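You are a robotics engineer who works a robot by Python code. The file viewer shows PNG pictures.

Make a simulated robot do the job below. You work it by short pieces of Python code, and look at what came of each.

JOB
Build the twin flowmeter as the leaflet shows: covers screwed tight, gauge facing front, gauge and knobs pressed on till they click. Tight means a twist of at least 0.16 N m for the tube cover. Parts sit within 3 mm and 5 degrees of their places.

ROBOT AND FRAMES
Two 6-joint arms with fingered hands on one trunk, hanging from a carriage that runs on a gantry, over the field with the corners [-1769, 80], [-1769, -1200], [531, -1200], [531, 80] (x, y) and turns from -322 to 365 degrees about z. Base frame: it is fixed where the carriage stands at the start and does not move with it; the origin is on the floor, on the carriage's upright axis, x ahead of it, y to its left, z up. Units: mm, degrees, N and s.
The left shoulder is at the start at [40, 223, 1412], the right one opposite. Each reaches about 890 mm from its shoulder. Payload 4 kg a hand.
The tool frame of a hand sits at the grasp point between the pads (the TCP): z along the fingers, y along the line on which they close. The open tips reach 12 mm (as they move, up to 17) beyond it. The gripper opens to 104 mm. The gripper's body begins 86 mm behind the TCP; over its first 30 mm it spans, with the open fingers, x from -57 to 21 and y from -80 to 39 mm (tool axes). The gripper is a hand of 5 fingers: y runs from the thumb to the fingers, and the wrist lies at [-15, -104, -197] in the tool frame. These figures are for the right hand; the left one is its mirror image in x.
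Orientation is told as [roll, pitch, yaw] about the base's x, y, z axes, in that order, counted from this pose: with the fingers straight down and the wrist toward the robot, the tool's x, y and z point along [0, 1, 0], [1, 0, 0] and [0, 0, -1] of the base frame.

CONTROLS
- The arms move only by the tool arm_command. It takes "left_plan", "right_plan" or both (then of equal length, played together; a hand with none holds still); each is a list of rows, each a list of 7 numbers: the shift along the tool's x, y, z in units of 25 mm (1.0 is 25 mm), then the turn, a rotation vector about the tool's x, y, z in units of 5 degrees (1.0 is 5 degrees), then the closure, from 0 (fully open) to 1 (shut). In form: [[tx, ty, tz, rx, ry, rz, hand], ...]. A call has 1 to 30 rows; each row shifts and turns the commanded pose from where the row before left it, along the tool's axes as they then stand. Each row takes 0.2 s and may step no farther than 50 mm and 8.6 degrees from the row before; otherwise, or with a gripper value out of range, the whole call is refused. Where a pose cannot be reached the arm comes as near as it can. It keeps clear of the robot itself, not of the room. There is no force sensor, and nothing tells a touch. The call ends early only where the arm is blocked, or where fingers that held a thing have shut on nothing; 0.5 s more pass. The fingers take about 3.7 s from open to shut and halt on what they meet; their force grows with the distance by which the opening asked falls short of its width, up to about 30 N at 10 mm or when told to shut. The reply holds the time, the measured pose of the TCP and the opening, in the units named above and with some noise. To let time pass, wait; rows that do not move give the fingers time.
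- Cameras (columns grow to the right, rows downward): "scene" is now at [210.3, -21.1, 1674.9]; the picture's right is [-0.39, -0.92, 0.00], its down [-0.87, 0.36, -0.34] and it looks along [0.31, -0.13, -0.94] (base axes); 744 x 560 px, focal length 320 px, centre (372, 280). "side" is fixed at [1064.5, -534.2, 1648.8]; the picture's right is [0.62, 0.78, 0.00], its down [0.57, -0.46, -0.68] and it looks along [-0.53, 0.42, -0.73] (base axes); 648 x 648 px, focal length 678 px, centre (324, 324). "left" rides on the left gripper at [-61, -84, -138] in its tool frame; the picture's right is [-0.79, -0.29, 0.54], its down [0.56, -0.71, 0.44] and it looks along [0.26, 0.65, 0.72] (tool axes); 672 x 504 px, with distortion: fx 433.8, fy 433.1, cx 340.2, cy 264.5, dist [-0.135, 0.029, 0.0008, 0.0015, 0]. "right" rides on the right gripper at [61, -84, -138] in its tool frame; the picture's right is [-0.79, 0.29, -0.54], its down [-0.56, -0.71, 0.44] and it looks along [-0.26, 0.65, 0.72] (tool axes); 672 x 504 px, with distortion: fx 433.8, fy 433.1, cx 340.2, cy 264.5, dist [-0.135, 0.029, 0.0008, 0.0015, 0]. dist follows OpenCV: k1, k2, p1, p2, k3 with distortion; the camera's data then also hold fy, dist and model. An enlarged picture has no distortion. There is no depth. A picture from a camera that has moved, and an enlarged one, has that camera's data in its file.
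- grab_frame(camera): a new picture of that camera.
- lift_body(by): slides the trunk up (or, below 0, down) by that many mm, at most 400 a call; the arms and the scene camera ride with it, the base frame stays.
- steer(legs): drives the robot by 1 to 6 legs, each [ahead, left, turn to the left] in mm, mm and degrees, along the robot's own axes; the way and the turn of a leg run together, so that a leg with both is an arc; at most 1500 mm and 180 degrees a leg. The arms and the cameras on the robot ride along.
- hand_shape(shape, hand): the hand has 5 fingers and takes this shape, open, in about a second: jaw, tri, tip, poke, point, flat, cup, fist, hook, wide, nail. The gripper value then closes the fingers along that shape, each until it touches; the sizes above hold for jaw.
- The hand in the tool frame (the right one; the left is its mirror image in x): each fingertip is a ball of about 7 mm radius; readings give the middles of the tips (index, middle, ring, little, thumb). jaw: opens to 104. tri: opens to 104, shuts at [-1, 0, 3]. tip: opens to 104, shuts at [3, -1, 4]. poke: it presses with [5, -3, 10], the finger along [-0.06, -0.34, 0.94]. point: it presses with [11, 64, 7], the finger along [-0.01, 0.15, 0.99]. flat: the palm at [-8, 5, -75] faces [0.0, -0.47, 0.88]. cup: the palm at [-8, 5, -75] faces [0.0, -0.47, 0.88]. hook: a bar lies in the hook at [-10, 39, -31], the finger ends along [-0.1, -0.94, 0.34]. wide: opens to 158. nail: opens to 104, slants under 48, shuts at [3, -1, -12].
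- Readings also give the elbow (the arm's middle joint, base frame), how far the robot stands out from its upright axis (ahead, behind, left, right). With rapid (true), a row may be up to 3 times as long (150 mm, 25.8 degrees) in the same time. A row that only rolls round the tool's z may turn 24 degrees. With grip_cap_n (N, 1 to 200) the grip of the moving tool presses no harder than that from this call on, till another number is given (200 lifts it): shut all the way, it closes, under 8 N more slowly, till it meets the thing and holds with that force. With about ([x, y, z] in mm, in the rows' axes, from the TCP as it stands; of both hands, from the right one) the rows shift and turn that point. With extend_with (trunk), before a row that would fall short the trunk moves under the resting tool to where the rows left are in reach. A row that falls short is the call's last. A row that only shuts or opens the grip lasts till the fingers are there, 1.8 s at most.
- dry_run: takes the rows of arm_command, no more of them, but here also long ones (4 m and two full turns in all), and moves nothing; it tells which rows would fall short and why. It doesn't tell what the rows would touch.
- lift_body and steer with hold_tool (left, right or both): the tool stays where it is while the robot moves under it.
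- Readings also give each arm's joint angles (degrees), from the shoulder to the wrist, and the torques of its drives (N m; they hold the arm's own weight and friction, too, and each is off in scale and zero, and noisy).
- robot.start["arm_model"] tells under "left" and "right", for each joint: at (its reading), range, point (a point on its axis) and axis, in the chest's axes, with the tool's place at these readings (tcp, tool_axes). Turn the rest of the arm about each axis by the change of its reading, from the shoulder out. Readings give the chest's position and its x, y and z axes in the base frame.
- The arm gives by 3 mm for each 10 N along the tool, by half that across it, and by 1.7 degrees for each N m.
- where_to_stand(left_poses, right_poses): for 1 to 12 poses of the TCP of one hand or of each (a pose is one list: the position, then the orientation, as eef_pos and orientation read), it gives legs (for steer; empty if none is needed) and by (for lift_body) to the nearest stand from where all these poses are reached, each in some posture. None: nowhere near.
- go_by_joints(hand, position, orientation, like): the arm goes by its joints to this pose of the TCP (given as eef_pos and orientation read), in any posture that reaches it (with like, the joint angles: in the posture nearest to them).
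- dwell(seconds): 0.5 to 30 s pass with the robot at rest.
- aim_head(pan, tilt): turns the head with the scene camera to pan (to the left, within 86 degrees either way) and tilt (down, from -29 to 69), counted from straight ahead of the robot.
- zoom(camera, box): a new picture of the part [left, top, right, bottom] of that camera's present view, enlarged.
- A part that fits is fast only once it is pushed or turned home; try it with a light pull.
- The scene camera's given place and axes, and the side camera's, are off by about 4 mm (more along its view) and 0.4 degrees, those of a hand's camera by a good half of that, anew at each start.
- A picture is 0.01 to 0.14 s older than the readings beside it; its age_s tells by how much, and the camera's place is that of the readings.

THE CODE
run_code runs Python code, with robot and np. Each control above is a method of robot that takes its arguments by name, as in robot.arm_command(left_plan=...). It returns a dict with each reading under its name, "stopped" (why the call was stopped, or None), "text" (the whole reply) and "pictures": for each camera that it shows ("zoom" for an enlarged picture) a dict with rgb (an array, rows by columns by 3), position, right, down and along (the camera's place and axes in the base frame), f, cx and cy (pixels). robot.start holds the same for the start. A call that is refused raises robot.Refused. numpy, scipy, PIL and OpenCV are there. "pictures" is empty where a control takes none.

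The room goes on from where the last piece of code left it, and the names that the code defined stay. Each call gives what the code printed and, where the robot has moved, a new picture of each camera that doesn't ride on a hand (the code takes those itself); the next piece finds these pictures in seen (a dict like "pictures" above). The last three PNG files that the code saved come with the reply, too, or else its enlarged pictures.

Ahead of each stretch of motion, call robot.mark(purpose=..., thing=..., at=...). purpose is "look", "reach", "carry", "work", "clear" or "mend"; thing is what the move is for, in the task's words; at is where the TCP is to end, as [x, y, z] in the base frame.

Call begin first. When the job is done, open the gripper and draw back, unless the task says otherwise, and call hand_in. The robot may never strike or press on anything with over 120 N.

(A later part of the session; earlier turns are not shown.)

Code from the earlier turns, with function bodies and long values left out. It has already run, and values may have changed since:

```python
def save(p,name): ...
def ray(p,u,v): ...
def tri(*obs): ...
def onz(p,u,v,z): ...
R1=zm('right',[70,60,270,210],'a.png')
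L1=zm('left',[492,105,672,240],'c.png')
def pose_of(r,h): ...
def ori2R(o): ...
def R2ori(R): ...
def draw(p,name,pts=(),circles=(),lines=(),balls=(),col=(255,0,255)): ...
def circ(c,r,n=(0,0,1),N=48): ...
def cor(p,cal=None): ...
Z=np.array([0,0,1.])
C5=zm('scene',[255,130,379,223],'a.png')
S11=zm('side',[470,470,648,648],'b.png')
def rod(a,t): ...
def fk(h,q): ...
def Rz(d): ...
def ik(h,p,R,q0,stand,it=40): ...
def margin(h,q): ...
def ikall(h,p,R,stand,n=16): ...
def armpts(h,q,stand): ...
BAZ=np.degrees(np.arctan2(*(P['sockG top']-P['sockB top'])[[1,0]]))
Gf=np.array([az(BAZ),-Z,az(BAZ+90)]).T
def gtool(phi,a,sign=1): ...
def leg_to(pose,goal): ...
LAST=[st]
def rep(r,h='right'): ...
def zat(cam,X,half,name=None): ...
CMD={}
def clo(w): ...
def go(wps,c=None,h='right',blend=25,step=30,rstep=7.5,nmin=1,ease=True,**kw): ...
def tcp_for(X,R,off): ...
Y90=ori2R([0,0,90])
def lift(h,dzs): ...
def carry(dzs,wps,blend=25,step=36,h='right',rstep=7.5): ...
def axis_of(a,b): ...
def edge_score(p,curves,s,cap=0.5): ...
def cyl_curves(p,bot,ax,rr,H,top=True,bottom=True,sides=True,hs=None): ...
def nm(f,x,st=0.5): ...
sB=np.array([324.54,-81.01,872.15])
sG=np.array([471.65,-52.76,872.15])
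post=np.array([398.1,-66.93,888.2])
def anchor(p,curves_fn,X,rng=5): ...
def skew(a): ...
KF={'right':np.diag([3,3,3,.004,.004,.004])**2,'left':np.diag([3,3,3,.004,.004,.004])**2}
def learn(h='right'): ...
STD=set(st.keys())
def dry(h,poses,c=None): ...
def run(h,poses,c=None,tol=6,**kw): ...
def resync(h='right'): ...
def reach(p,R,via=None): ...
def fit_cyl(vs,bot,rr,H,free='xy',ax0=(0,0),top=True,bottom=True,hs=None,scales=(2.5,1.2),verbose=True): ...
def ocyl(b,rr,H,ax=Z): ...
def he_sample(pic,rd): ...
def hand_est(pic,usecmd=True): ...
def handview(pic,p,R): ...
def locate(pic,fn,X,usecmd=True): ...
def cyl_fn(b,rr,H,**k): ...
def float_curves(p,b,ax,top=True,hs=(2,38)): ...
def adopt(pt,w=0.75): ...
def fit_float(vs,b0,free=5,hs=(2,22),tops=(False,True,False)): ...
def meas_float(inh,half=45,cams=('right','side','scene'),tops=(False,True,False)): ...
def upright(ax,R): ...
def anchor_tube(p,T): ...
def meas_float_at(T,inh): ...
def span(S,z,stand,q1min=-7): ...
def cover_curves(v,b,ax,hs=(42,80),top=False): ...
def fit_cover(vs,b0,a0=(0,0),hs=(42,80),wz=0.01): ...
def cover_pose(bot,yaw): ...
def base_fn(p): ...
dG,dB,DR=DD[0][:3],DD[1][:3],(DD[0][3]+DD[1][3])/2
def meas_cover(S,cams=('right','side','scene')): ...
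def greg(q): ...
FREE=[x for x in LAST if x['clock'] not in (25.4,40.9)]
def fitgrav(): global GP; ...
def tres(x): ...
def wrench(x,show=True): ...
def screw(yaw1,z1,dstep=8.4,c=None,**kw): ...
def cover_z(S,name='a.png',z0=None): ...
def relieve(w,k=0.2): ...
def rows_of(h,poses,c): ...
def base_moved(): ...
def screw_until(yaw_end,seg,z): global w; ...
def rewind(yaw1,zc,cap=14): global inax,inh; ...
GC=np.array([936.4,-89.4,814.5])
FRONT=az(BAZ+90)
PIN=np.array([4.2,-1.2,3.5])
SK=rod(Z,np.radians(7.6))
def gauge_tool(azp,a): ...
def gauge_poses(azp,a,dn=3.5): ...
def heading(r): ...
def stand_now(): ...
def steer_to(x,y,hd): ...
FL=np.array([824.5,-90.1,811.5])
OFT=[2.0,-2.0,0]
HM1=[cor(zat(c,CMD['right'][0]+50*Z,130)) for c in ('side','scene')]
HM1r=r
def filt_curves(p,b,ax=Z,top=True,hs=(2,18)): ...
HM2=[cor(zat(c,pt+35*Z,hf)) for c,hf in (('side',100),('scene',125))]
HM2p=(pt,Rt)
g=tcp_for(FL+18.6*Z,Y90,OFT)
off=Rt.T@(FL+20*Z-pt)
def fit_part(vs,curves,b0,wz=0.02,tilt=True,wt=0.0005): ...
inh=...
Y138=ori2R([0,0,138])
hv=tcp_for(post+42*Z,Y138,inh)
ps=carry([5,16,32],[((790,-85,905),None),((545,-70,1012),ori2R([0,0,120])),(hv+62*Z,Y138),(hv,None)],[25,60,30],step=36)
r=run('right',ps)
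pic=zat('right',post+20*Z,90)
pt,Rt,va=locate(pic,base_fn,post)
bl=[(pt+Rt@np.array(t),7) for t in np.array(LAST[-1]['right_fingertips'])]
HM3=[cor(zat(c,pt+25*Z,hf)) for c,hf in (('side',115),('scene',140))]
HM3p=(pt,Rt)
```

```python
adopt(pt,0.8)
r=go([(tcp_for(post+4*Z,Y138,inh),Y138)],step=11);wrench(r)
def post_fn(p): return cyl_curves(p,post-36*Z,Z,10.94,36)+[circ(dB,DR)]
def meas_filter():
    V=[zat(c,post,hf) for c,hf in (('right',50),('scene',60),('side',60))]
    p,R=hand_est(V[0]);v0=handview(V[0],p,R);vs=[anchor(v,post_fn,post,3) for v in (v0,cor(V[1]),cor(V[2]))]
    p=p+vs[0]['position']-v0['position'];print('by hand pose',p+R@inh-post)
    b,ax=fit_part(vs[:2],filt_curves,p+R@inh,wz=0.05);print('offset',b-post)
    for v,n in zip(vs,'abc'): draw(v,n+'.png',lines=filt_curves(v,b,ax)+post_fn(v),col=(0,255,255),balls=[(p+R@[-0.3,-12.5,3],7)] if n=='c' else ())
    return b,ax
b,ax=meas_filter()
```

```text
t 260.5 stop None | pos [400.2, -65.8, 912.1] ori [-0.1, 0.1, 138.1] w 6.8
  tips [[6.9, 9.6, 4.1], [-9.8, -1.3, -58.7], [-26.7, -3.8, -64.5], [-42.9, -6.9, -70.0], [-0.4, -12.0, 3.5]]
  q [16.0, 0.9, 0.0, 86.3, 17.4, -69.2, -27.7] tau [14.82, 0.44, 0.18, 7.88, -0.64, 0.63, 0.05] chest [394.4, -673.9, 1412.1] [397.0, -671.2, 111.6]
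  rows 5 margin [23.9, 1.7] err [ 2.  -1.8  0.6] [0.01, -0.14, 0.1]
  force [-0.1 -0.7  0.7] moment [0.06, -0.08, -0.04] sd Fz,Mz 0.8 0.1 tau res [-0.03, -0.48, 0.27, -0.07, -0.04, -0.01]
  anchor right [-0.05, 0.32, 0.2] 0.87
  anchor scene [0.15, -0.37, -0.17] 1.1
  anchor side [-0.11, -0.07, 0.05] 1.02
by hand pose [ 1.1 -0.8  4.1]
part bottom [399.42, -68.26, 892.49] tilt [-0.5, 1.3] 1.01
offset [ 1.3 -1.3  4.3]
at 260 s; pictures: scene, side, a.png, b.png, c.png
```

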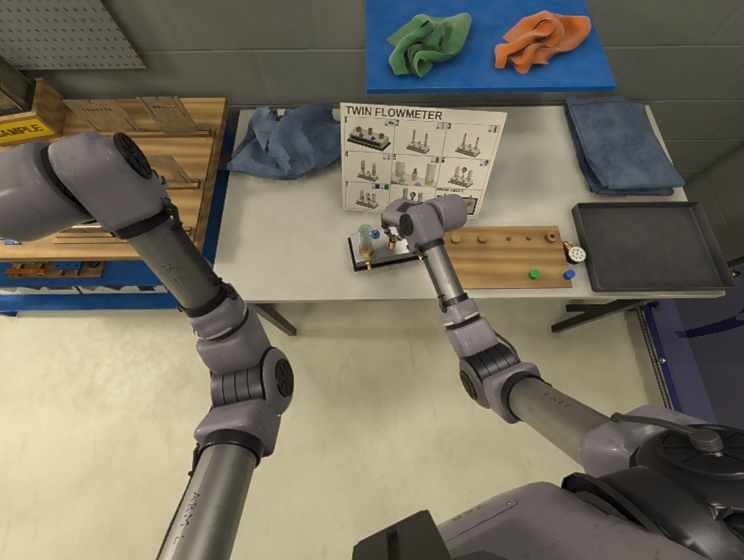

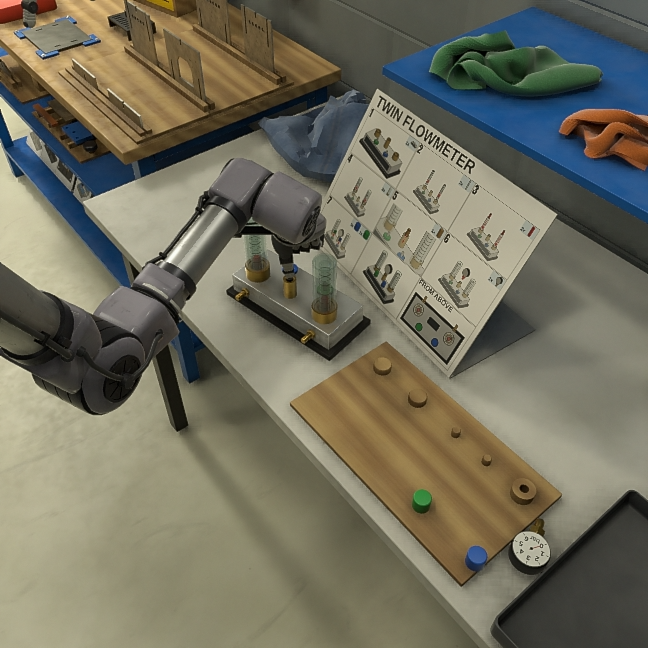

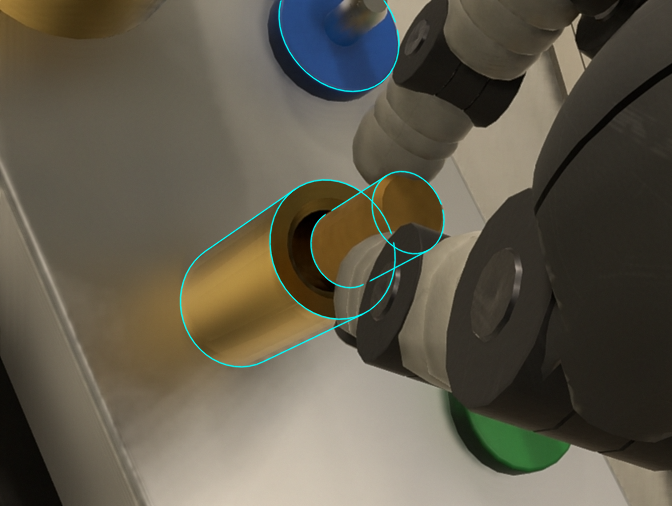

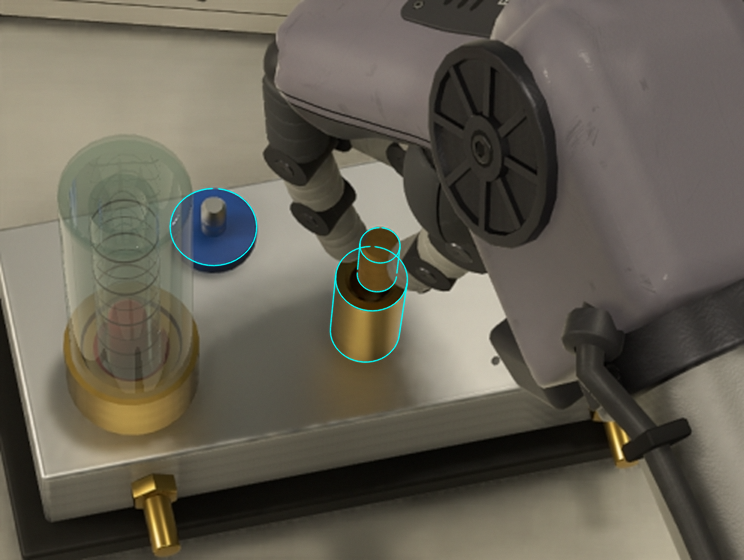

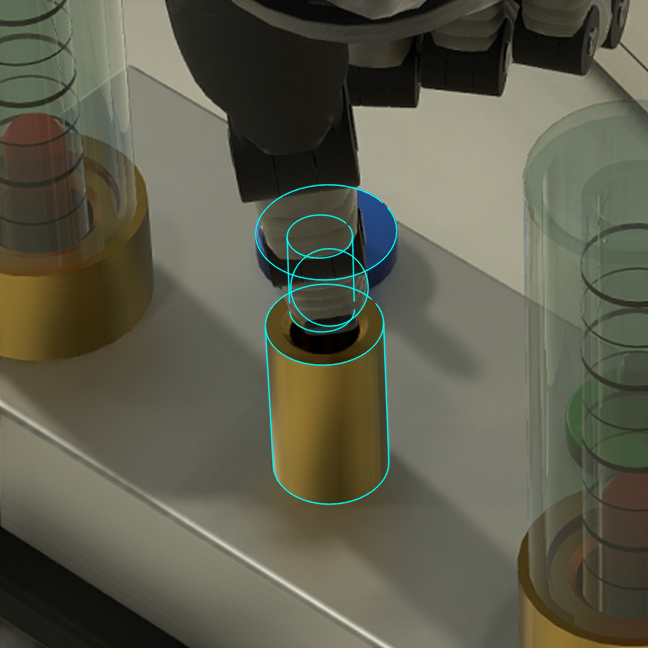

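```python
pn,Rn=CMD['right'][0]+[-1.1,0.9,0],CMD['right'][1]
r=run('right',[(pn-d*Z,Rn) for d in (1,3,5.5,8,10.5,12.3)]);wrench(r)
b,ax=meas_filter()
```

```text
t 261.9 stop None | pos [398.1, -64.1, 899.8] ori [-0.1, 0.1, 138.1] w 6.8
  tips [[6.9, 9.6, 4.1], [-9.8, -1.3, -58.7], [-26.7, -3.8, -64.5], [-42.9, -6.9, -70.0], [-0.4, -12.0, 3.5]]
  q [16.1, 0.7, 0.0, 84.2, 17.5, -67.2, -28.3] tau [14.55, 0.85, 0.17, 7.25, -0.49, 0.7, 0.07] chest [394.4, -673.9, 1412.1] [397.0, -671.2, 111.6]
  rows 6 margin [23.8, 0.9] err [ 1.  -1.   0.6] [0.01, -0.14, 0.1]
  force [-0.4  0.5 -1.3] moment [-0.0, 0.03, -0.01] sd Fz,Mz 0.9 0.1 tau res [-0.35, -0.01, -0.37, 0.08, 0.04, 0.01]
  anchor right [-0.2, 0.02, 0.05] 0.67
  anchor scene [0.14, -0.36, -0.18] 1.05
  anchor side [-0.13, -0.08, 0.07] 0.85
by hand pose [-0.5  0.  -8.3]
part bottom [398.34, -68.44, 880.34] tilt [-2.1, 4.1] 0.77
offset [ 0.2 -1.5 -7.9]
at 262 s; pictures: scene, side, a.png, b.png, c.png
```

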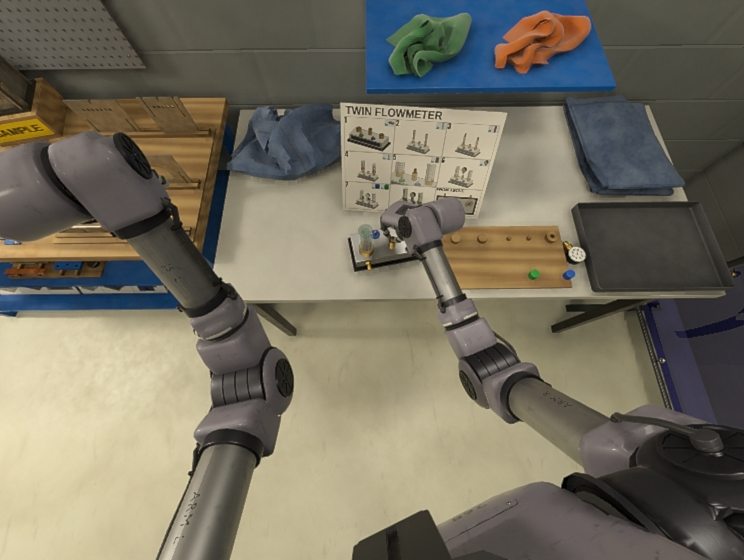

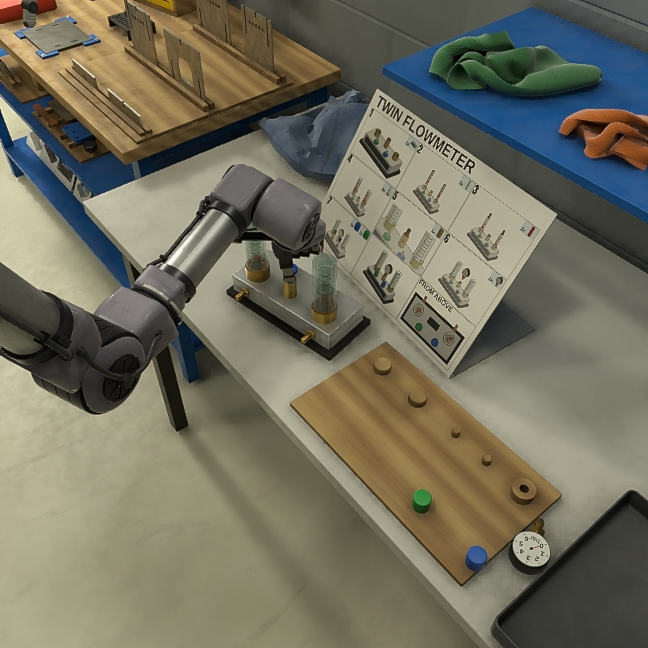

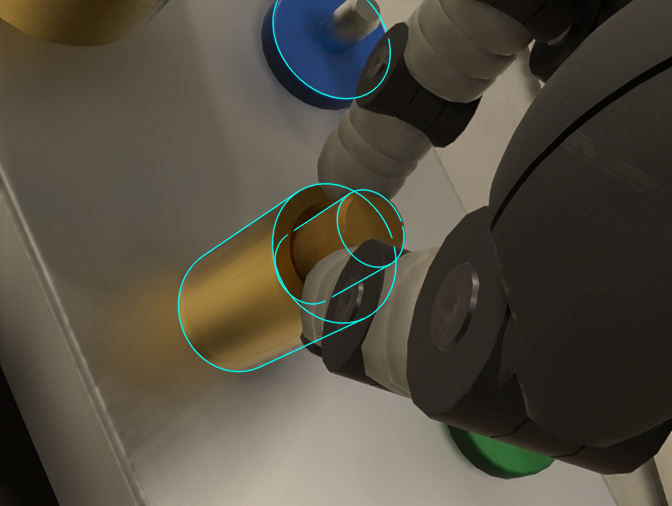

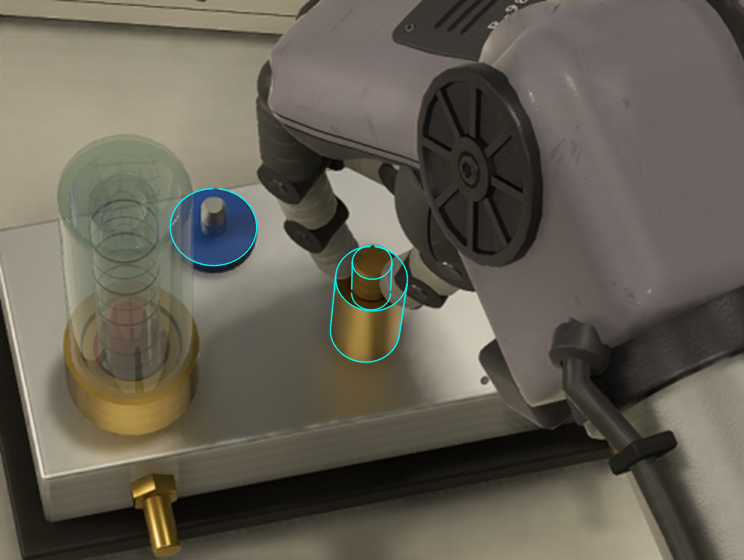

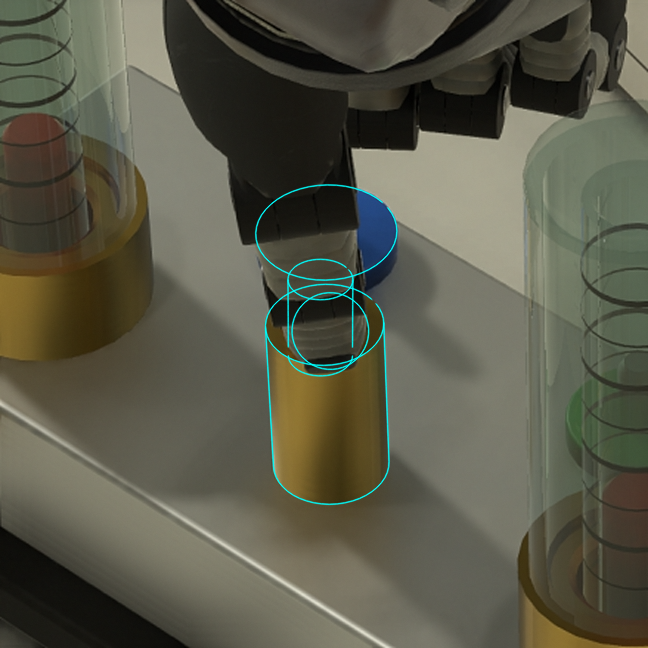

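```python
robot.mark(purpose='clear',thing='filter',at=[398,-64,1000])
r=run('right',lift('right',[0,0,0,1,10,30,56,82,98]),[clo(22)]*5+[clo(56)]*4);learn();FREE.append(r)
zat('scene',post,35,'a.png')
HM4=[zat(c,CMD['right'][0]+30*Z,hf) for c,hf in (('right',130),('side',115),('scene',130))];HM4r=r
zat('right',post,35,'b.png')
GV=[cor(zat(c,GC+[-8,15,5],65)) for c in ('side','scene')];save(GV[1],'c.png')
```

```text
t 265.3 stop None | pos [398.5, -64.4, 997.4] ori [-0.1, 0.1, 138.1] w 53.7
  tips [[9.0, 34.6, 5.1], [-9.8, -3.5, -46.6], [-25.9, -6.7, -56.5], [-42.6, -10.3, -62.4], [-0.2, -35.7, 3.2]]
  q [19.1, 0.9, 0.0, 97.9, 16.4, -83.2, -23.3] tau [15.78, 1.1, 0.05, 6.6, -0.44, 0.73, 0.02] chest [394.4, -674.0, 1412.1] [397.0, -671.2, 111.6]
  rows 9 margin [23.8, 4.3] err [ 1.4 -1.3  0.2] [0.01, -0.14, 0.1]
at 265 s; pictures: scene, side, a.png, b.png, c.png
```

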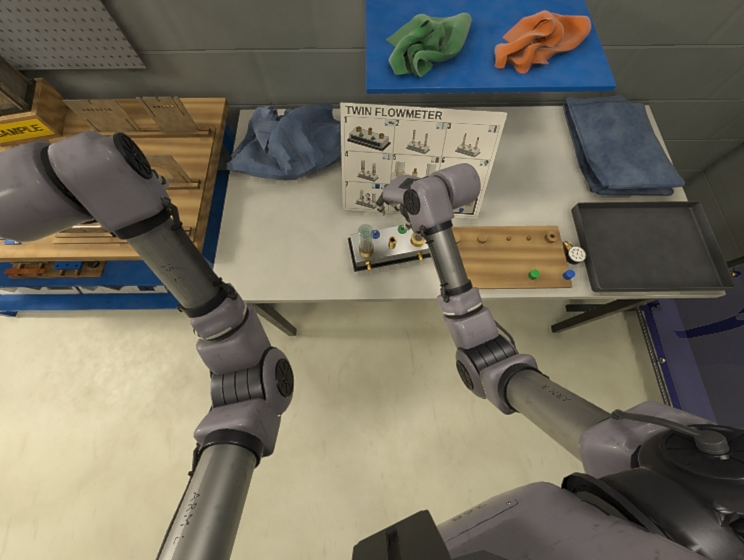

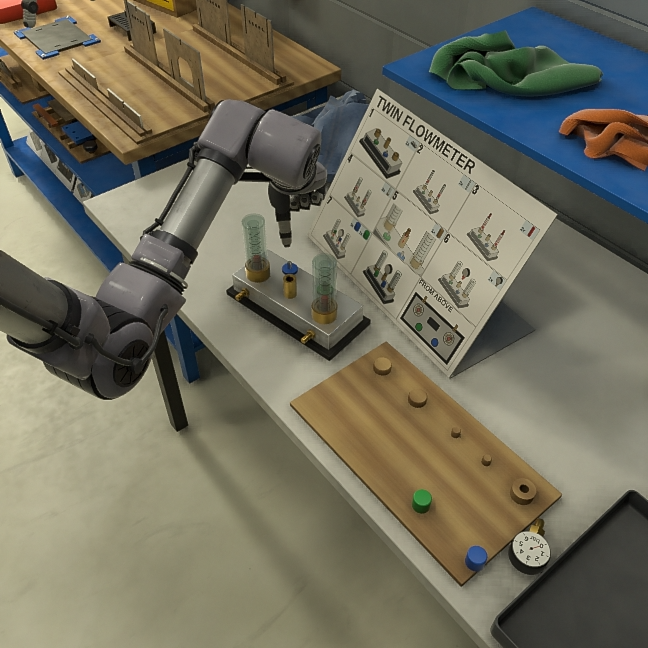

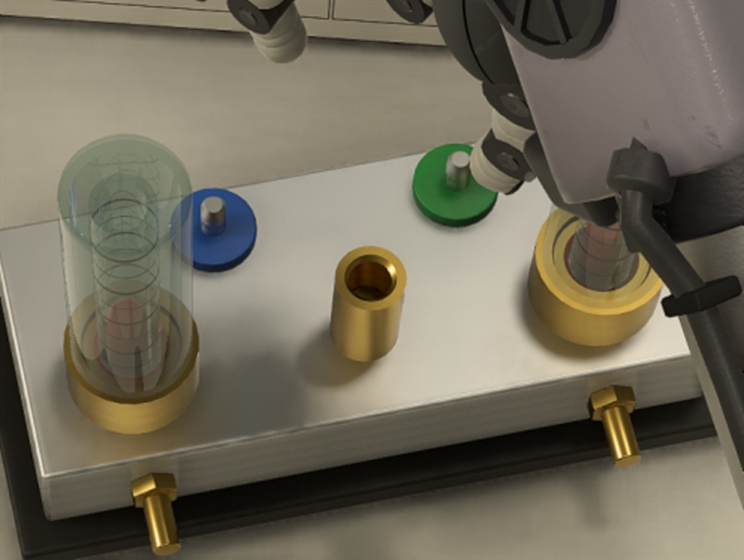

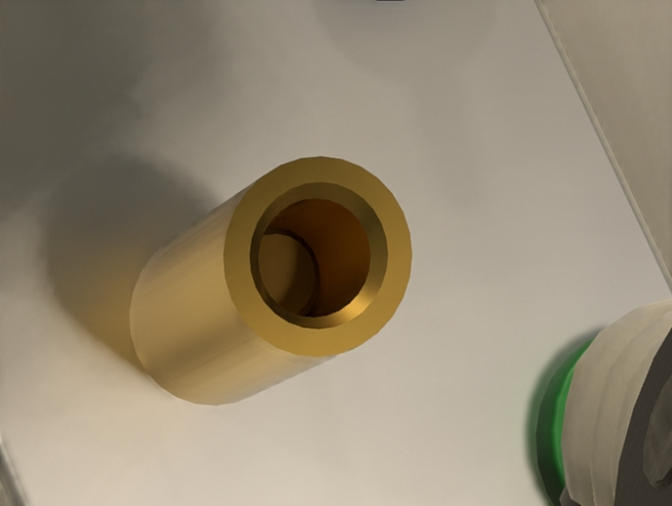

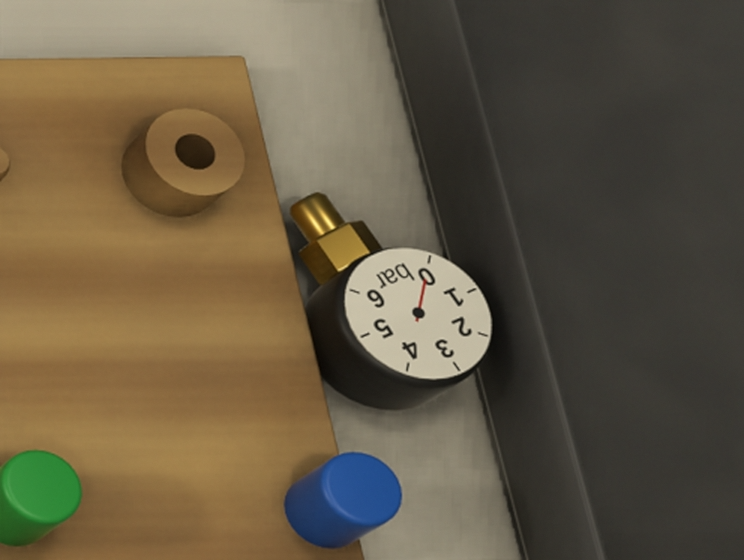

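```python
pic=zat('right',post,35);pt,Rt,va=locate(pic,lambda p:cyl_curves(p,post-36*Z,Z,10.94,36)+[circ(post,8.1)],post)
o,d=ray(va,312,272);zz=np.arange(855,888,0.25);rr=np.array([np.linalg.norm((o+d*(z_-o[2])/d[2]-post)[:2]) for z_ in zz]);print('filter top edge: z where r=5',zz[np.argsort(abs(rr-5))[:4]])
HM4=[handview(HM4[0],pt,Rt),cor(HM4[1]),cor(HM4[2])];HM4p=(pt,Rt)
save(HM4[0],'a.png');save(HM4[2],'b.png');save(HM1[0],'c.png')
```

```text
anchor right [0.15, 1.3, 0.5] 1.15
filter top edge: z where r=5 [871.8 872.  871.5 872.2]
at 265 s; pictures: a.png, b.png, c.png
```

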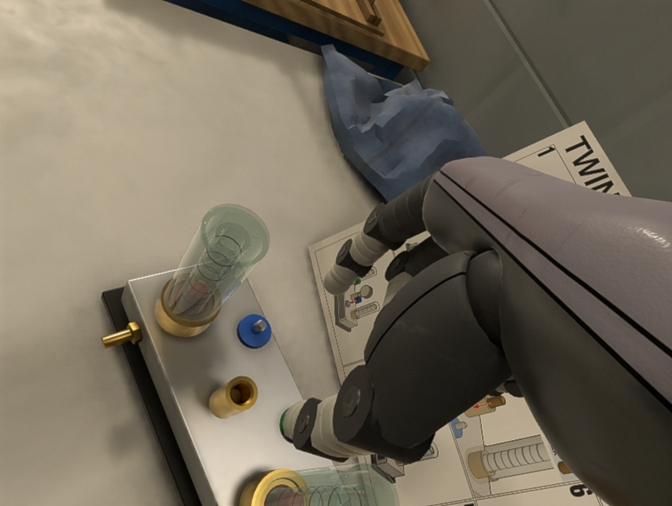

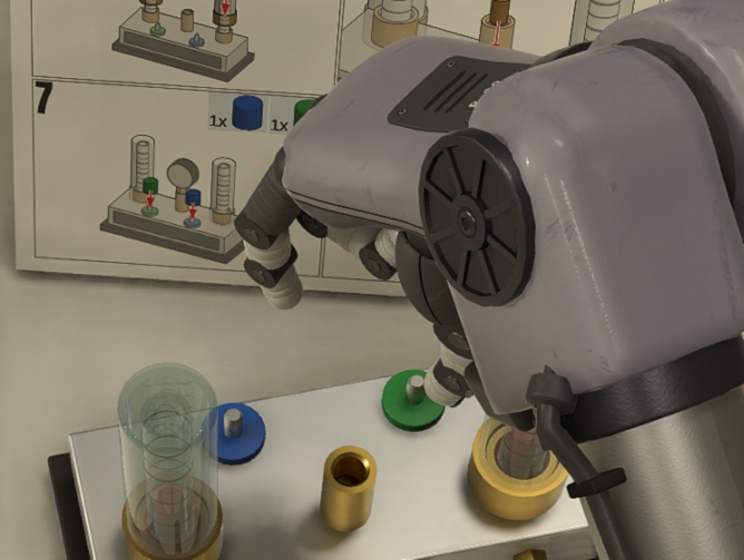

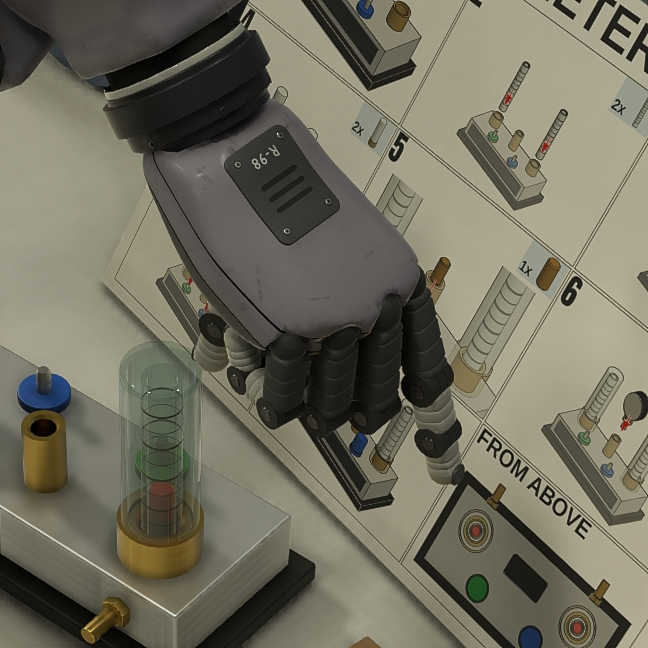

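```python
def intool(v,p,R):
    q={k:v[k] for k in ('f','cx','cy','rgb','cam')};q['position']=R.T@(v['position']-p)
    for k in ('right','down','along'): q[k]=R.T@v[k]
    return q
h4,c4=intool(HM4[0],*HM4p),intool(HM4[2],*HM4p);s1=intool(HM1[0],*pose_of(HM1r,'right'));s2,c2=intool(HM2[0],*HM2p),intool(HM2[1],*HM2p);s3=intool(HM3[0],*HM3p)
for k,o in dict(iDIP=((h4,345,250),(c4,259,272)),iPIP=((h4,375,215),(c4,252,232)),tIP=((h4,304,421),(c4,448,380)),tMCP=((h4,350,402),(c4,451,339)),mPIP=((h4,398,263),(c4,311,224)),
   mDIP=((c4,376,264),(c2,375,276)),lPIP=((s1,266,414),(s2,497,396)),lDIP=((s1,235,381),(s2,441,420)),palmI=((h4,440,170),(c4,286,172)),palmL=((s1,272,340),(s2,538,310)),
   plate=((s1,287,231),(s2,432,252),(c2,610,157),(c4,451,62))).items(): print(k,*tri(*o))
# tray wall
gs,gc=GV
for z_ in (833,835,837,839): print(z_,'scene',onz(gc,452,0,z_)[:2],onz(gc,592,560,z_)[:2],'| start scene',onz(cor(C5),0,264,z_)[:2],onz(cor(C5),460,112,z_)[:2],'| side',onz(cor(S11),104,533,z_)[:2],onz(cor(S11),570,80,z_)[:2])
print('foot',onz(gc,381,0,802.5),onz(gc,512,560,802.5))
def gauge_curves(v,c,M,par,face=True):
    l,s,n=M.T;rr,ht,h1,h2,hr,sr=par
    cs=[circ(c+ht*n,rr-1.5,n,60)] if face else []
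    up=n if (v['position']-c)@n>0 else -n
    cs+=cyl_curves(v,c-(ht-1.5)*up,up,rr,2*ht-3,top=False)
    cs+=cyl_curves(v,c+(h2-1)*s,-s,sr,h2-1-h1,top=False)
    hx=[hr*(np.cos(np.radians(a))*n+np.sin(np.radians(a))*l) for a in range(0,360,60)];vw=(v['position']-c)/np.linalg.norm(v['position']-c)
    for i in range(6):
        if max((hx[i]+hx[i-1])@vw,(hx[i]+hx[(i+1)%6])@vw)>0: cs.append(c+hx[i]+np.outer(np.linspace(rr+1,h1,6),s))
        if (hx[i]+hx[i-1])@vw>0: cs.append(c+h1*s+np.linspace(hx[i-1],hx[i],6))
    return cs
vs=[gs,gc,cor(C5),cor(R1),cor(L1)]
x=np.r_[GC,23,24.8,11.8,36,50,9.8,6]
for s_ in (2.5,1.5,1.0,1.0): x,f=nm(lambda x:-sum(edge_score(v,gauge_curves(v,x[:3],Rz(x[3]),x[4:]),s_) for v in vs),x,0.5)
print(np.round(x,2).tolist(),f);GX=x
for v,n in zip(vs,'abc'): draw(v,n+'.png',lines=gauge_curves(v,x[:3],Rz(x[3]),x[4:]),col=(0,255,255))
```

```text
iDIP [ 15.8  39.4 -12. ] [0.3, 0.3]
iPIP [ 18.3  41.  -38.7] [0.3, 0.3]
tIP [  3.4 -38.8  -7.2] [0.8, 0.8]
tMCP [  2.1 -36.  -32.6] [0.3, 0.3]
mPIP [ -0.7  29.6 -34.2] [0.3, 0.3]
mDIP [ -4.    3.1 -31.3] [0.3, 0.3]
lPIP [-53.3  14.5 -47.1] [0.3, 0.3]
lDIP [-48.5  -5.6 -48.8] [0.1, 0.1]
palmI [ 16.7  30.1 -80.2] [2.1, 2.1]
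palmL [-54.6  18.3 -89.1] [1.9, 1.9]
plate [ -29.7   -0.2 -115.4] [1.6, 5.2, 2.0, 2.7]
833 scene [968.8  21.3] [ 965.3 -176.9] | start scene [971.9  68.6] [ 972.  -191.9] | side [ 967.1 -189. ] [965.8  68.9]
835 scene [967.3  20.2] [ 963.8 -177.6] | start scene [970.1  68.4] [ 970.2 -191.5] | side [ 967.3 -189.8] [966.   67.4]
837 scene [965.8  19. ] [ 962.3 -178.3] | start scene [968.2  68.2] [ 968.4 -191.1] | side [ 967.5 -190.7] [966.3  65.9]
839 scene [964.3  17.8] [ 960.8 -179. ] | start scene [966.4  68. ] [ 966.6 -190.7] | side [ 967.8 -191.5] [966.5  64.5]
foot [967.2  39.4 802.5] [ 962.4 -166.   802.5]
[936.12, -89.38, 813.51, 22.18, 24.67, 12.49, 36.11, 51.63, 10.4, 5.27] -6.373578532996289
at 265 s; pictures: a.png, b.png, c.png
```

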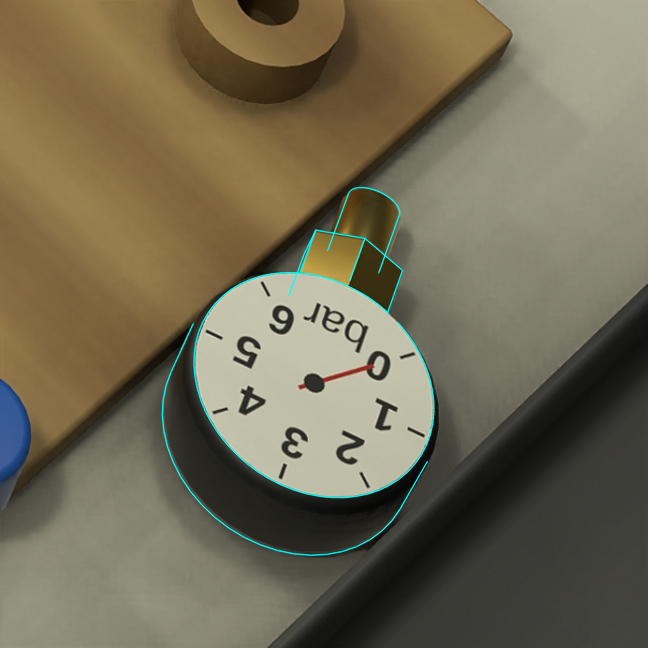

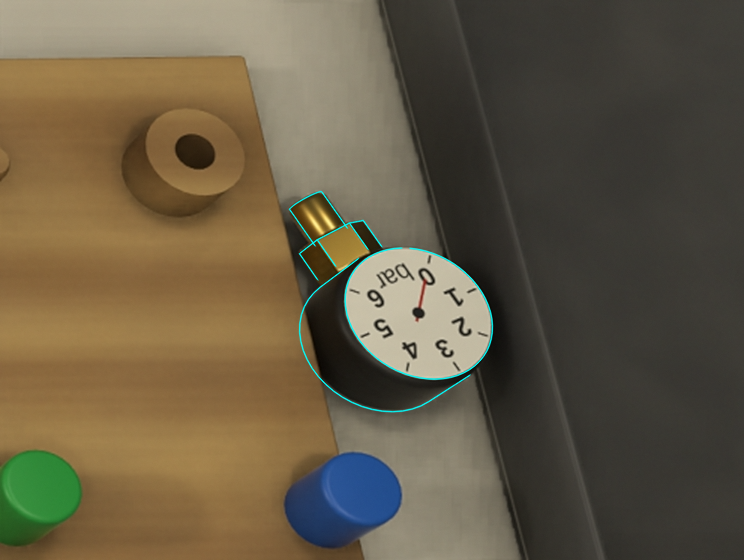

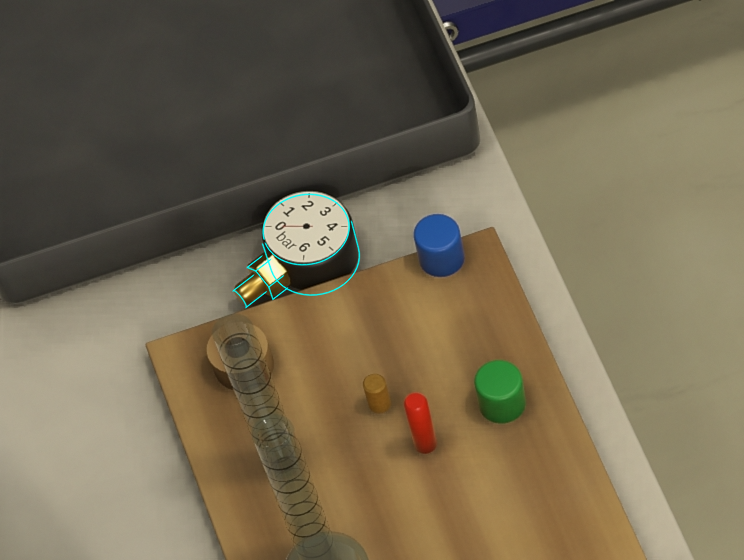

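```python
def hand_caps(w=54,shape='tip'):
    d=(w-54)/2;A=np.array
    it,iD,iP,iM=A([9+d*.1,34.2+d,4.3]),A([8.5,39+.85*d,-12+.05*abs(d)]),A([9.5,40.5+.5*d,-38.7]),A([10,28,-80.])
    tt,tI,tM,tC=A([0,-35.3-d,3]),A([0,-42-.85*d,-16.5]),A([0,-42-.3*d,-45]),A([3,-52,-100.])
    C=[('index',it,iD,7),('index',iD-[3,0,0],iD+[3,0,0],7.8),('index',iD,iP,8),('index',iP-[3,0,0],iP+[3,0,0],9.5),('index',iP,iM,9.5),
       ('thumb',tt,tI,7.3),('thumb',tI-[3,0,0],tI+[3,0,0],8.3),('thumb',tI,tM,9),('thumb',tM-[3,0,0],tM+[3,0,0],11),('thumb',tM*.6+tC*.4,tC,18)]
    fs=[('ring',A([-26,-7,-56.]),A([-27,-1,-39.]),A([-28,24,-38.]),A([-28,28,-81.])),('little',A([-42.5,-10,-62.]),A([-42.5,-5.6,-49]),A([-46,14.5,-47]),A([-46,20,-85.]))]
    fs.append(('middle',A([-10,-3.5,-46.6]),A([-11,3,-31.]),A([-10,30,-34.]),A([-9,32,-78.])) if shape=='tip' else ('middle',A([-10,34.2+d,4]),A([-10,47+.9*d,-8]),A([-10,54+.55*d,-36]),A([-9,32,-78.])))
    for n,t,D,Pp,M in fs: C+=[(n,t,D,8.5),(n,D,Pp,9),(n,Pp,M,10.5)]
    for xm,xw in ((10,4),(-9,-9),(-28,-22),(-45,-34)): C.append(('palm',A([xm,22,-85.]),A([xw,-50,-128.]),14))
    C+=[('flange',A([-15,-74,-157.]),A([-15,-104,-197.]),40),('camera',A([63,-90,-146.]),A([63,-90,-146.]),25)]
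    return C
def caps_world(p,R,w=54,shape='tip',q=None,stand=None):
    C=[(n,p+R@a,p+R@b,r_) for n,a,b,r_ in hand_caps(w,shape)]
    if q is not None:
        Ap=armpts('right',q,stand);a5=Rz(stand[3])@fk('right',q)[3][5];a5*=np.sign(a5@(Ap[4]-Ap[5]));fe=Ap[5]+62.7*a5
        C+=[('wrist',Ap[5]-15*a5,Ap[5]+75*a5,52),('forearm',fe,Ap[4],50),('elbow',Ap[4],Ap[3],72),('upper',Ap[3],Ap[1],58)]
    return C
def sd_box(X,lo,hi):
    d=np.maximum(np.array(lo)-X,X-np.array(hi));return np.linalg.norm(np.maximum(d,0),axis=1)+np.minimum(d.max(1),0)
def sd_cyl(X,c,r_,z0,z1):
    d=np.stack([np.linalg.norm(X[:,:2]-np.array(c[:2]),axis=1)-r_,np.maximum(z0-X[:,2],X[:,2]-z1)],1);return np.linalg.norm(np.maximum(d,0),axis=1)+np.minimum(d.max(1),0)
La,Lb,Lc=np.array([248.5,85,804.]),np.array([669,44.5,806.]),np.array([682,191,1067.])
e1=(Lb-La)/np.linalg.norm(Lb-La);e2=Lc-Lb-e1*((Lc-Lb)@e1);LH=np.linalg.norm(e2);e2/=LH;LM=np.array([e1,e2,np.cross(e1,e2)]).T
OBS={'tray':lambda X:sd_box(X,(964,-198,802),(970,78,837.5)),'trayfloor':lambda X:sd_box(X,(964,-198,802),(1330,78,808)),'board':lambda X:sd_box(X,(552,-185,802),(910,13,811.5)),'table':lambda X:sd_box(X,(-130,-204,770),(1400,520,802.5)),
 'blue':lambda X:sd_cyl(X,(900.2,-152),12.5,811,833),'green':lambda X:sd_cyl(X,(800.4,-149.7),12.5,811,833),'holder':lambda X:sd_cyl(X,(875.5,-31),16.5,811,828),
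 'covB':lambda X:sd_cyl(X,sB,19,852,969),'covG':lambda X:sd_cyl(X,sG,19,852,969),'colB':lambda X:sd_cyl(X,sB,21,852,875),'colG':lambda X:sd_cyl(X,sG,21,852,875),'post':lambda X:sd_cyl(X,post,11,852,888.2),
 'stems':lambda X:np.minimum(sd_cyl(X,dB,4,852,872),sd_cyl(X,dG,4,852,872)),'block':lambda X:sd_box((X-np.r_[post[:2],0])@Rz(BAZ),(-110,-30,802),(110,60,852)),
 'leaflet':lambda X:sd_box((X-La)@LM,(0,0,-4),(424,LH,0)),'shelf':lambda X:sd_box(X,(322,173,1110),(895,520,1150)),'cloth':lambda X:sd_box(X,(360,190,1140),(880,420,1215))}
def clear(C,top=4,skip=()):
    X=np.vstack([np.linspace(a,b,9) for n,a,b,r_ in C]);rr=np.repeat([c[3] for c in C],9);out=[]
    for k,f in OBS.items():
        if k in skip: continue
        d=f(X)-rr;i=d.argmin();out.append((round(float(d[i]),1),k,C[i//9][0]))
    return sorted(out)[:top]
GC=np.array([936.1,-89.4,814.1]);GAZ=22.4;Gp=Rz(GAZ)
def gauge_tool(azp,a): return gtool(azp-GAZ,a)@SK
for azp in (60,66,72,78):
    for a in (0,15,25,35):
        (pp,Rp),(pf,Rf)=gauge_poses(azp,a,2.5)
        C=caps_world(pp,Rp,57);hexd=(sd_box((np.array([c[1] for c in caps_world(pp,Rp,46)[:1]])-GC)@Gp,(-8.8,20,-10),(8.8,36.5,10))-7)[0]
        print(azp,a,'hex',round(hexd,1),clear(C,3),'| end',clear(caps_world(pf,Rf,57),3),(pf+Rf@[-15,-104,-197]).round())
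C=hand_caps(54)
for v,n in ((c4,'a'),(s1,'b')):
    C=hand_caps(54 if n=='a' else 100);draw(v,n+'.png',balls=[(c[k],c[3]) for c in C for k in (1,2)])
```

```text
60 0 hex 9.2 [(-4.2, 'tray', 'index'), (2.2, 'board', 'thumb'), (5.1, 'trayfloor', 'index')] | end [(16.3, 'stems', 'index'), (16.7, 'covG', 'index'), (16.9, 'post', 'index')] [282. 117. 994.]
60 15 hex 9.1 [(-7.5, 'tray', 'index'), (2.4, 'board', 'thumb'), (5.3, 'trayfloor', 'index')] | end [(13.9, 'covG', 'index'), (16.7, 'post', 'index'), (20.0, 'covB', 'thumb')] [ 314.  115. 1035.]
60 25 hex 9.0 [(-9.5, 'tray', 'index'), (2.5, 'board', 'thumb'), (5.4, 'trayfloor', 'index')] | end [(8.4, 'covG', 'ring'), (16.6, 'post', 'index'), (20.1, 'covB', 'thumb')] [ 336.  106. 1061.]
60 35 hex 8.9 [(-10.9, 'tray', 'index'), (2.6, 'board', 'thumb'), (5.5, 'trayfloor', 'index')] | end [(1.4, 'covG', 'ring'), (16.4, 'post', 'index'), (20.2, 'covB', 'thumb')] [ 358.   92. 1084.]
66 0 hex 7.0 [(-0.5, 'tray', 'index'), (5.1, 'board', 'thumb'), (6.3, 'table', 'index')] | end [(13.1, 'post', 'index'), (13.7, 'stems', 'index'), (18.9, 'covG', 'index')] [ 289.  119. 1002.]
66 15 hex 6.9 [(-4.0, 'tray', 'index'), (5.2, 'board', 'thumb'), (6.3, 'table', 'index')] | end [(12.9, 'post', 'index'), (14.7, 'covG', 'ring'), (20.8, 'stems', 'index')] [ 326.  118. 1039.]
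66 25 hex 6.8 [(-6.5, 'tray', 'index'), (5.4, 'board', 'thumb'), (6.4, 'table', 'index')] | end [(4.4, 'covG', 'little'), (12.7, 'post', 'index'), (22.5, 'covB', 'thumb')] [ 350.  109. 1063.]
66 35 hex 6.7 [(-10.6, 'tray', 'middle'), (5.5, 'board', 'thumb'), (6.5, 'table', 'index')] | end [(-5.1, 'covG', 'little'), (12.6, 'post', 'index'), (22.6, 'covB', 'thumb')] [ 374.   95. 1085.]
72 0 hex 4.6 [(3.4, 'tray', 'index'), (6.3, 'table', 'index'), (8.2, 'board', 'thumb')] | end [(9.2, 'post', 'index'), (12.3, 'stems', 'index'), (21.6, 'covG', 'index')] [ 297.  120. 1009.]
72 15 hex 4.4 [(-0.3, 'tray', 'index'), (6.3, 'table', 'index'), (8.4, 'board', 'thumb')] | end [(9.0, 'post', 'index'), (13.7, 'covG', 'ring'), (17.1, 'stems', 'index')] [ 338.  120. 1043.]
72 25 hex 4.3 [(-5.2, 'tray', 'middle'), (6.4, 'table', 'index'), (8.5, 'board', 'thumb')] | end [(1.9, 'covG', 'little'), (8.9, 'post', 'index'), (21.6, 'stems', 'index')] [ 364.  112. 1064.]
72 35 hex 4.3 [(-10.6, 'tray', 'middle'), (6.5, 'table', 'index'), (8.7, 'board', 'thumb')] | end [(-9.1, 'covG', 'little'), (8.8, 'post', 'index'), (25.3, 'covB', 'thumb')] [ 390.   98. 1083.]
78 0 hex 1.9 [(6.3, 'table', 'index'), (6.6, 'tray', 'middle'), (11.7, 'blue', 'thumb')] | end [(5.3, 'post', 'index'), (12.2, 'stems', 'index'), (24.5, 'covG', 'index')] [ 306.  122. 1015.]
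78 15 hex 1.8 [(0.1, 'tray', 'middle'), (6.3, 'table', 'index'), (11.8, 'board', 'thumb')] | end [(5.1, 'post', 'index'), (12.3, 'covG', 'little'), (14.1, 'stems', 'index')] [ 350.  122. 1044.]
78 25 hex 1.7 [(-5.2, 'tray', 'middle'), (6.4, 'table', 'index'), (12.0, 'board', 'thumb')] | end [(0.1, 'covG', 'little'), (5.0, 'post', 'index'), (17.6, 'stems', 'index')] [ 379.  115. 1063.]
78 35 hex 1.6 [(-10.6, 'tray', 'middle'), (6.5, 'table', 'index'), (9.7, 'trayfloor', 'little')] | end [(-11.7, 'covG', 'little'), (4.9, 'post', 'index'), (21.4, 'stems', 'index')] [ 406.  101. 1080.]
at 265 s; pictures: a.png, b.png
```

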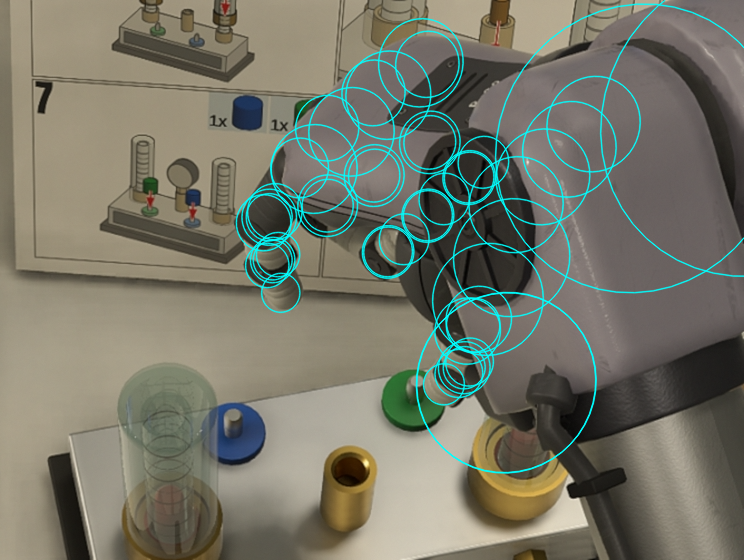

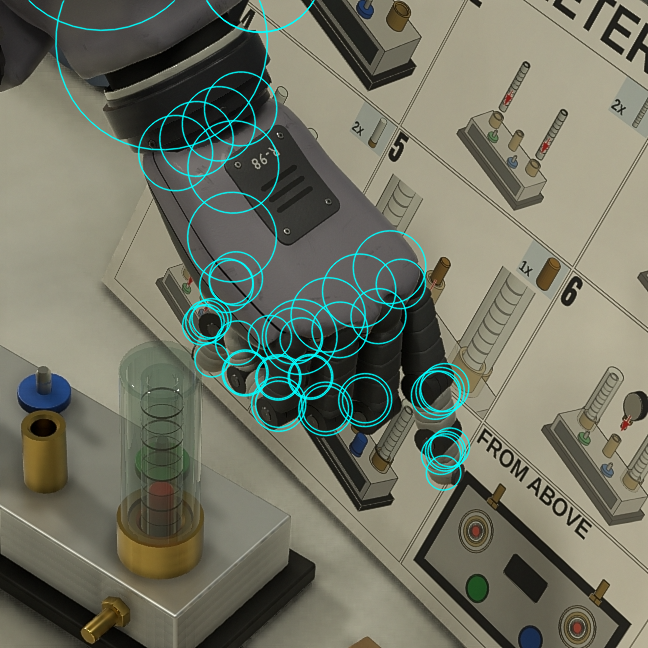

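```python
def gauge_poses(azp,a,dn=2.0,b=5):
    T=gtool(azp-GAZ,a)@rod(np.array([1.,0,0]),np.radians(-b))@SK;Rp=Gp@T;Rf=Gf@T
    return (GC+dn*Z-Rp@PIN,Rp),(np.r_[post[:2],924.7]+dn*FRONT-Rf@PIN,Rf)
def caps_world(p,R,w=54,shape='tip',q=None,stand=None):
    C=[(n,p+R@a,p+R@b,r_) for n,a,b,r_ in hand_caps(w,shape)]
    if q is not None:
        Ap=armpts('right',q,stand);a5=Rz(stand[3])@fk('right',q)[3][5];a5*=np.sign(a5@(Ap[4]-Ap[5]));fe=Ap[5]+62.7*a5
        C+=[('wrist',Ap[5]-15*a5,Ap[5]+75*a5,42),('forearm',fe,Ap[4],42),('elbow',Ap[4],Ap[3],60),('upper',Ap[3],Ap[1],50)]
    return C
for azp,a,b_ in ((73,5,5),(73,10,5),(74,12,6),(72,12,7)):
    (pp,Rp),(pf,Rf)=gauge_poses(azp,a,2.0,b_);print(azp,a,b_,clear(caps_world(pp,Rp,57),3),clear(caps_world(pf,Rf,57),4),(pf+Rf@[-15,-104,-197]).round())
(pp,Rp),(pf,Rf)=gauge_poses(73.5,10,2.0,5);print(pp,R2ori(Rp),pf,R2ori(Rf))
res=[]
for hd in (50,70,90,112,130):
  for x in (-100,0,100,200,300,400):
    for y in (-600,-500,-400,-300):
      for z in (1412,1520):
        stand=(x,y,z,hd)
        sh=np.array(stand[:3])+Rz(hd)@[40,-223,0]
        if np.linalg.norm(pf+Rf@[-15,-104,-197]-sh)>655: continue
        for q in ikall('right',pf,Rf,stand,6):
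            q2,ok=ik('right',pf+60*Z,Rf,q,stand)
            m=min(margin('right',q),margin('right',q2) if ok else -9,q[1]+6,q[3]-15)
            if m>0: res.append((m,stand,q,q2,clear(caps_world(pf,Rf,48,'tip',q,stand)[-6:]+caps_world(pf+60*Z,Rf,48,'tip',q2,stand)[-6:],2)))
res.sort(key=lambda r:-r[0])
for r_ in res[:30]: print(round(r_[0],1),r_[1],r_[2].round(),r_[3].round(),r_[4])
```

```text
73 5 5 [(2.9, 'tray', 'index'), (3.7, 'table', 'thumb'), (7.7, 'board', 'thumb')] [(8.3, 'post', 'index'), (16.0, 'stems', 'index'), (21.4, 'covB', 'thumb'), (22.8, 'covG', 'index')] [ 303.  110. 1033.]
73 10 5 [(1.4, 'tray', 'index'), (3.8, 'table', 'thumb'), (7.5, 'board', 'thumb')] [(8.5, 'post', 'index'), (17.3, 'stems', 'index'), (20.1, 'covG', 'ring'), (22.5, 'covB', 'thumb')] [ 316.  110. 1043.]
74 12 6 [(1.4, 'tray', 'index'), (3.2, 'table', 'thumb'), (7.9, 'board', 'thumb')] [(8.2, 'post', 'index'), (18.4, 'stems', 'index'), (18.5, 'covG', 'little'), (23.0, 'covB', 'thumb')] [ 321.  107. 1050.]
72 12 7 [(0.1, 'tray', 'index'), (2.6, 'table', 'thumb'), (6.5, 'board', 'thumb')] [(9.7, 'post', 'index'), (19.5, 'covG', 'ring'), (20.1, 'stems', 'index'), (21.3, 'covB', 'thumb')] [ 315.  104. 1051.]
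[940.9 -90.5 818.8] [10.6 -3.6 65.1] [401.1 -61.5 927.5] [-76.1  42.6  15.7]
17.7 (0, -300, 1520, 130) [ -33.   44.    0.   67. -138.   97. -136.] [ -44.   54.    0.   80. -126.   97. -128.] [(-20.6, 'shelf', 'wrist'), (6.1, 'cloth', 'wrist')]
15.8 (-100, -300, 1520, 130) [ -35.   48.    0.   52. -134.   85. -148.] [ -50.   58.    0.   67. -120.   85. -140.] [(-12.0, 'shelf', 'wrist'), (7.7, 'cloth', 'wrist')]
14.1 (-100, -400, 1520, 130) [-15.  39.   0.  44.  30. -94.  33.] [ -33.   50.    0.   70.   47. -101.   45.] [(13.9, 'shelf', 'wrist'), (43.7, 'cloth', 'wrist')]
12.9 (-100, -300, 1520, 130) [-38.  38.   0.  70.  38. -93.  48.] [-53.  51.   0.  88.  53. -93.  59.] [(12.3, 'shelf', 'wrist'), (41.7, 'leaflet', 'wrist')]
10.5 (0, -400, 1520, 130) [ -15.   45.    0.   49. -146.  100. -148.] [ -26.   54.    0.   65. -133.  104. -140.] [(-11.5, 'shelf', 'wrist'), (8.0, 'cloth', 'wrist')]
7.5 (0, -300, 1520, 130) [ -34.   32.    0.   82.   33. -106.   56.] [ -46.   43.    0.   99.   47. -107.   67.] [(11.7, 'shelf', 'wrist'), (39.8, 'leaflet', 'wrist')]
7.3 (-100, -500, 1412, 130) [ -13.   52.    0.   53.   38. -108.   31.] [ -32.   67.    0.   73.   63. -107.   44.] [(14.0, 'shelf', 'wrist'), (43.7, 'cloth', 'wrist')]
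6.3 (-100, -500, 1412, 130) [  -9.   60.    0.   35. -143.  100. -166.] [ -26.   71.    0.   49. -123.  103. -159.] [(4.5, 'shelf', 'wrist'), (21.5, 'cloth', 'wrist')]
4.3 (-100, -300, 1520, 90) [ 17.  13.   0.  37. -25. -97.  19.] [  10.   16.    0.   59.  -24. -111.   12.] [(19.6, 'shelf', 'wrist'), (46.1, 'leaflet', 'wrist')]
3.2 (100, -300, 1412, 130) [ -39.   52.    0.   96. -124.  112. -114.] [ -48.   67.    0.  106. -108.  104. -104.] [(-15.7, 'shelf', 'wrist'), (-3.6, 'leaflet', 'wrist')]
2.8 (100, -300, 1520, 130) [ -26.   36.    0.   75. -146.  109. -129.] [ -33.   44.    0.   88. -134.  112. -121.] [(-23.7, 'shelf', 'wrist'), (8.0, 'cloth', 'wrist')]
1.7 (0, -400, 1520, 130) [ -17.   34.    0.   63.   29. -107.   45.] [ -29.   44.    0.   83.   44. -113.   56.] [(12.6, 'shelf', 'wrist'), (42.2, 'leaflet', 'wrist')]
1.4 (-100, -300, 1412, 70) [  28.   -1.    0.   45.  -48. -106.    3.] [  26.   -1.    0.   58.  -51. -114.   -7.] [(21.8, 'shelf', 'wrist'), (26.4, 'leaflet', 'wrist')]
0.8 (-100, -300, 1520, 112) [ -13.   30.    0.   62.    9. -104.   32.] [ -22.   37.    0.   81.   20. -114.   38.] [(14.9, 'shelf', 'wrist'), (44.0, 'cloth', 'wrist')]
at 265 s; pictures: none, as the robot has not moved
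```

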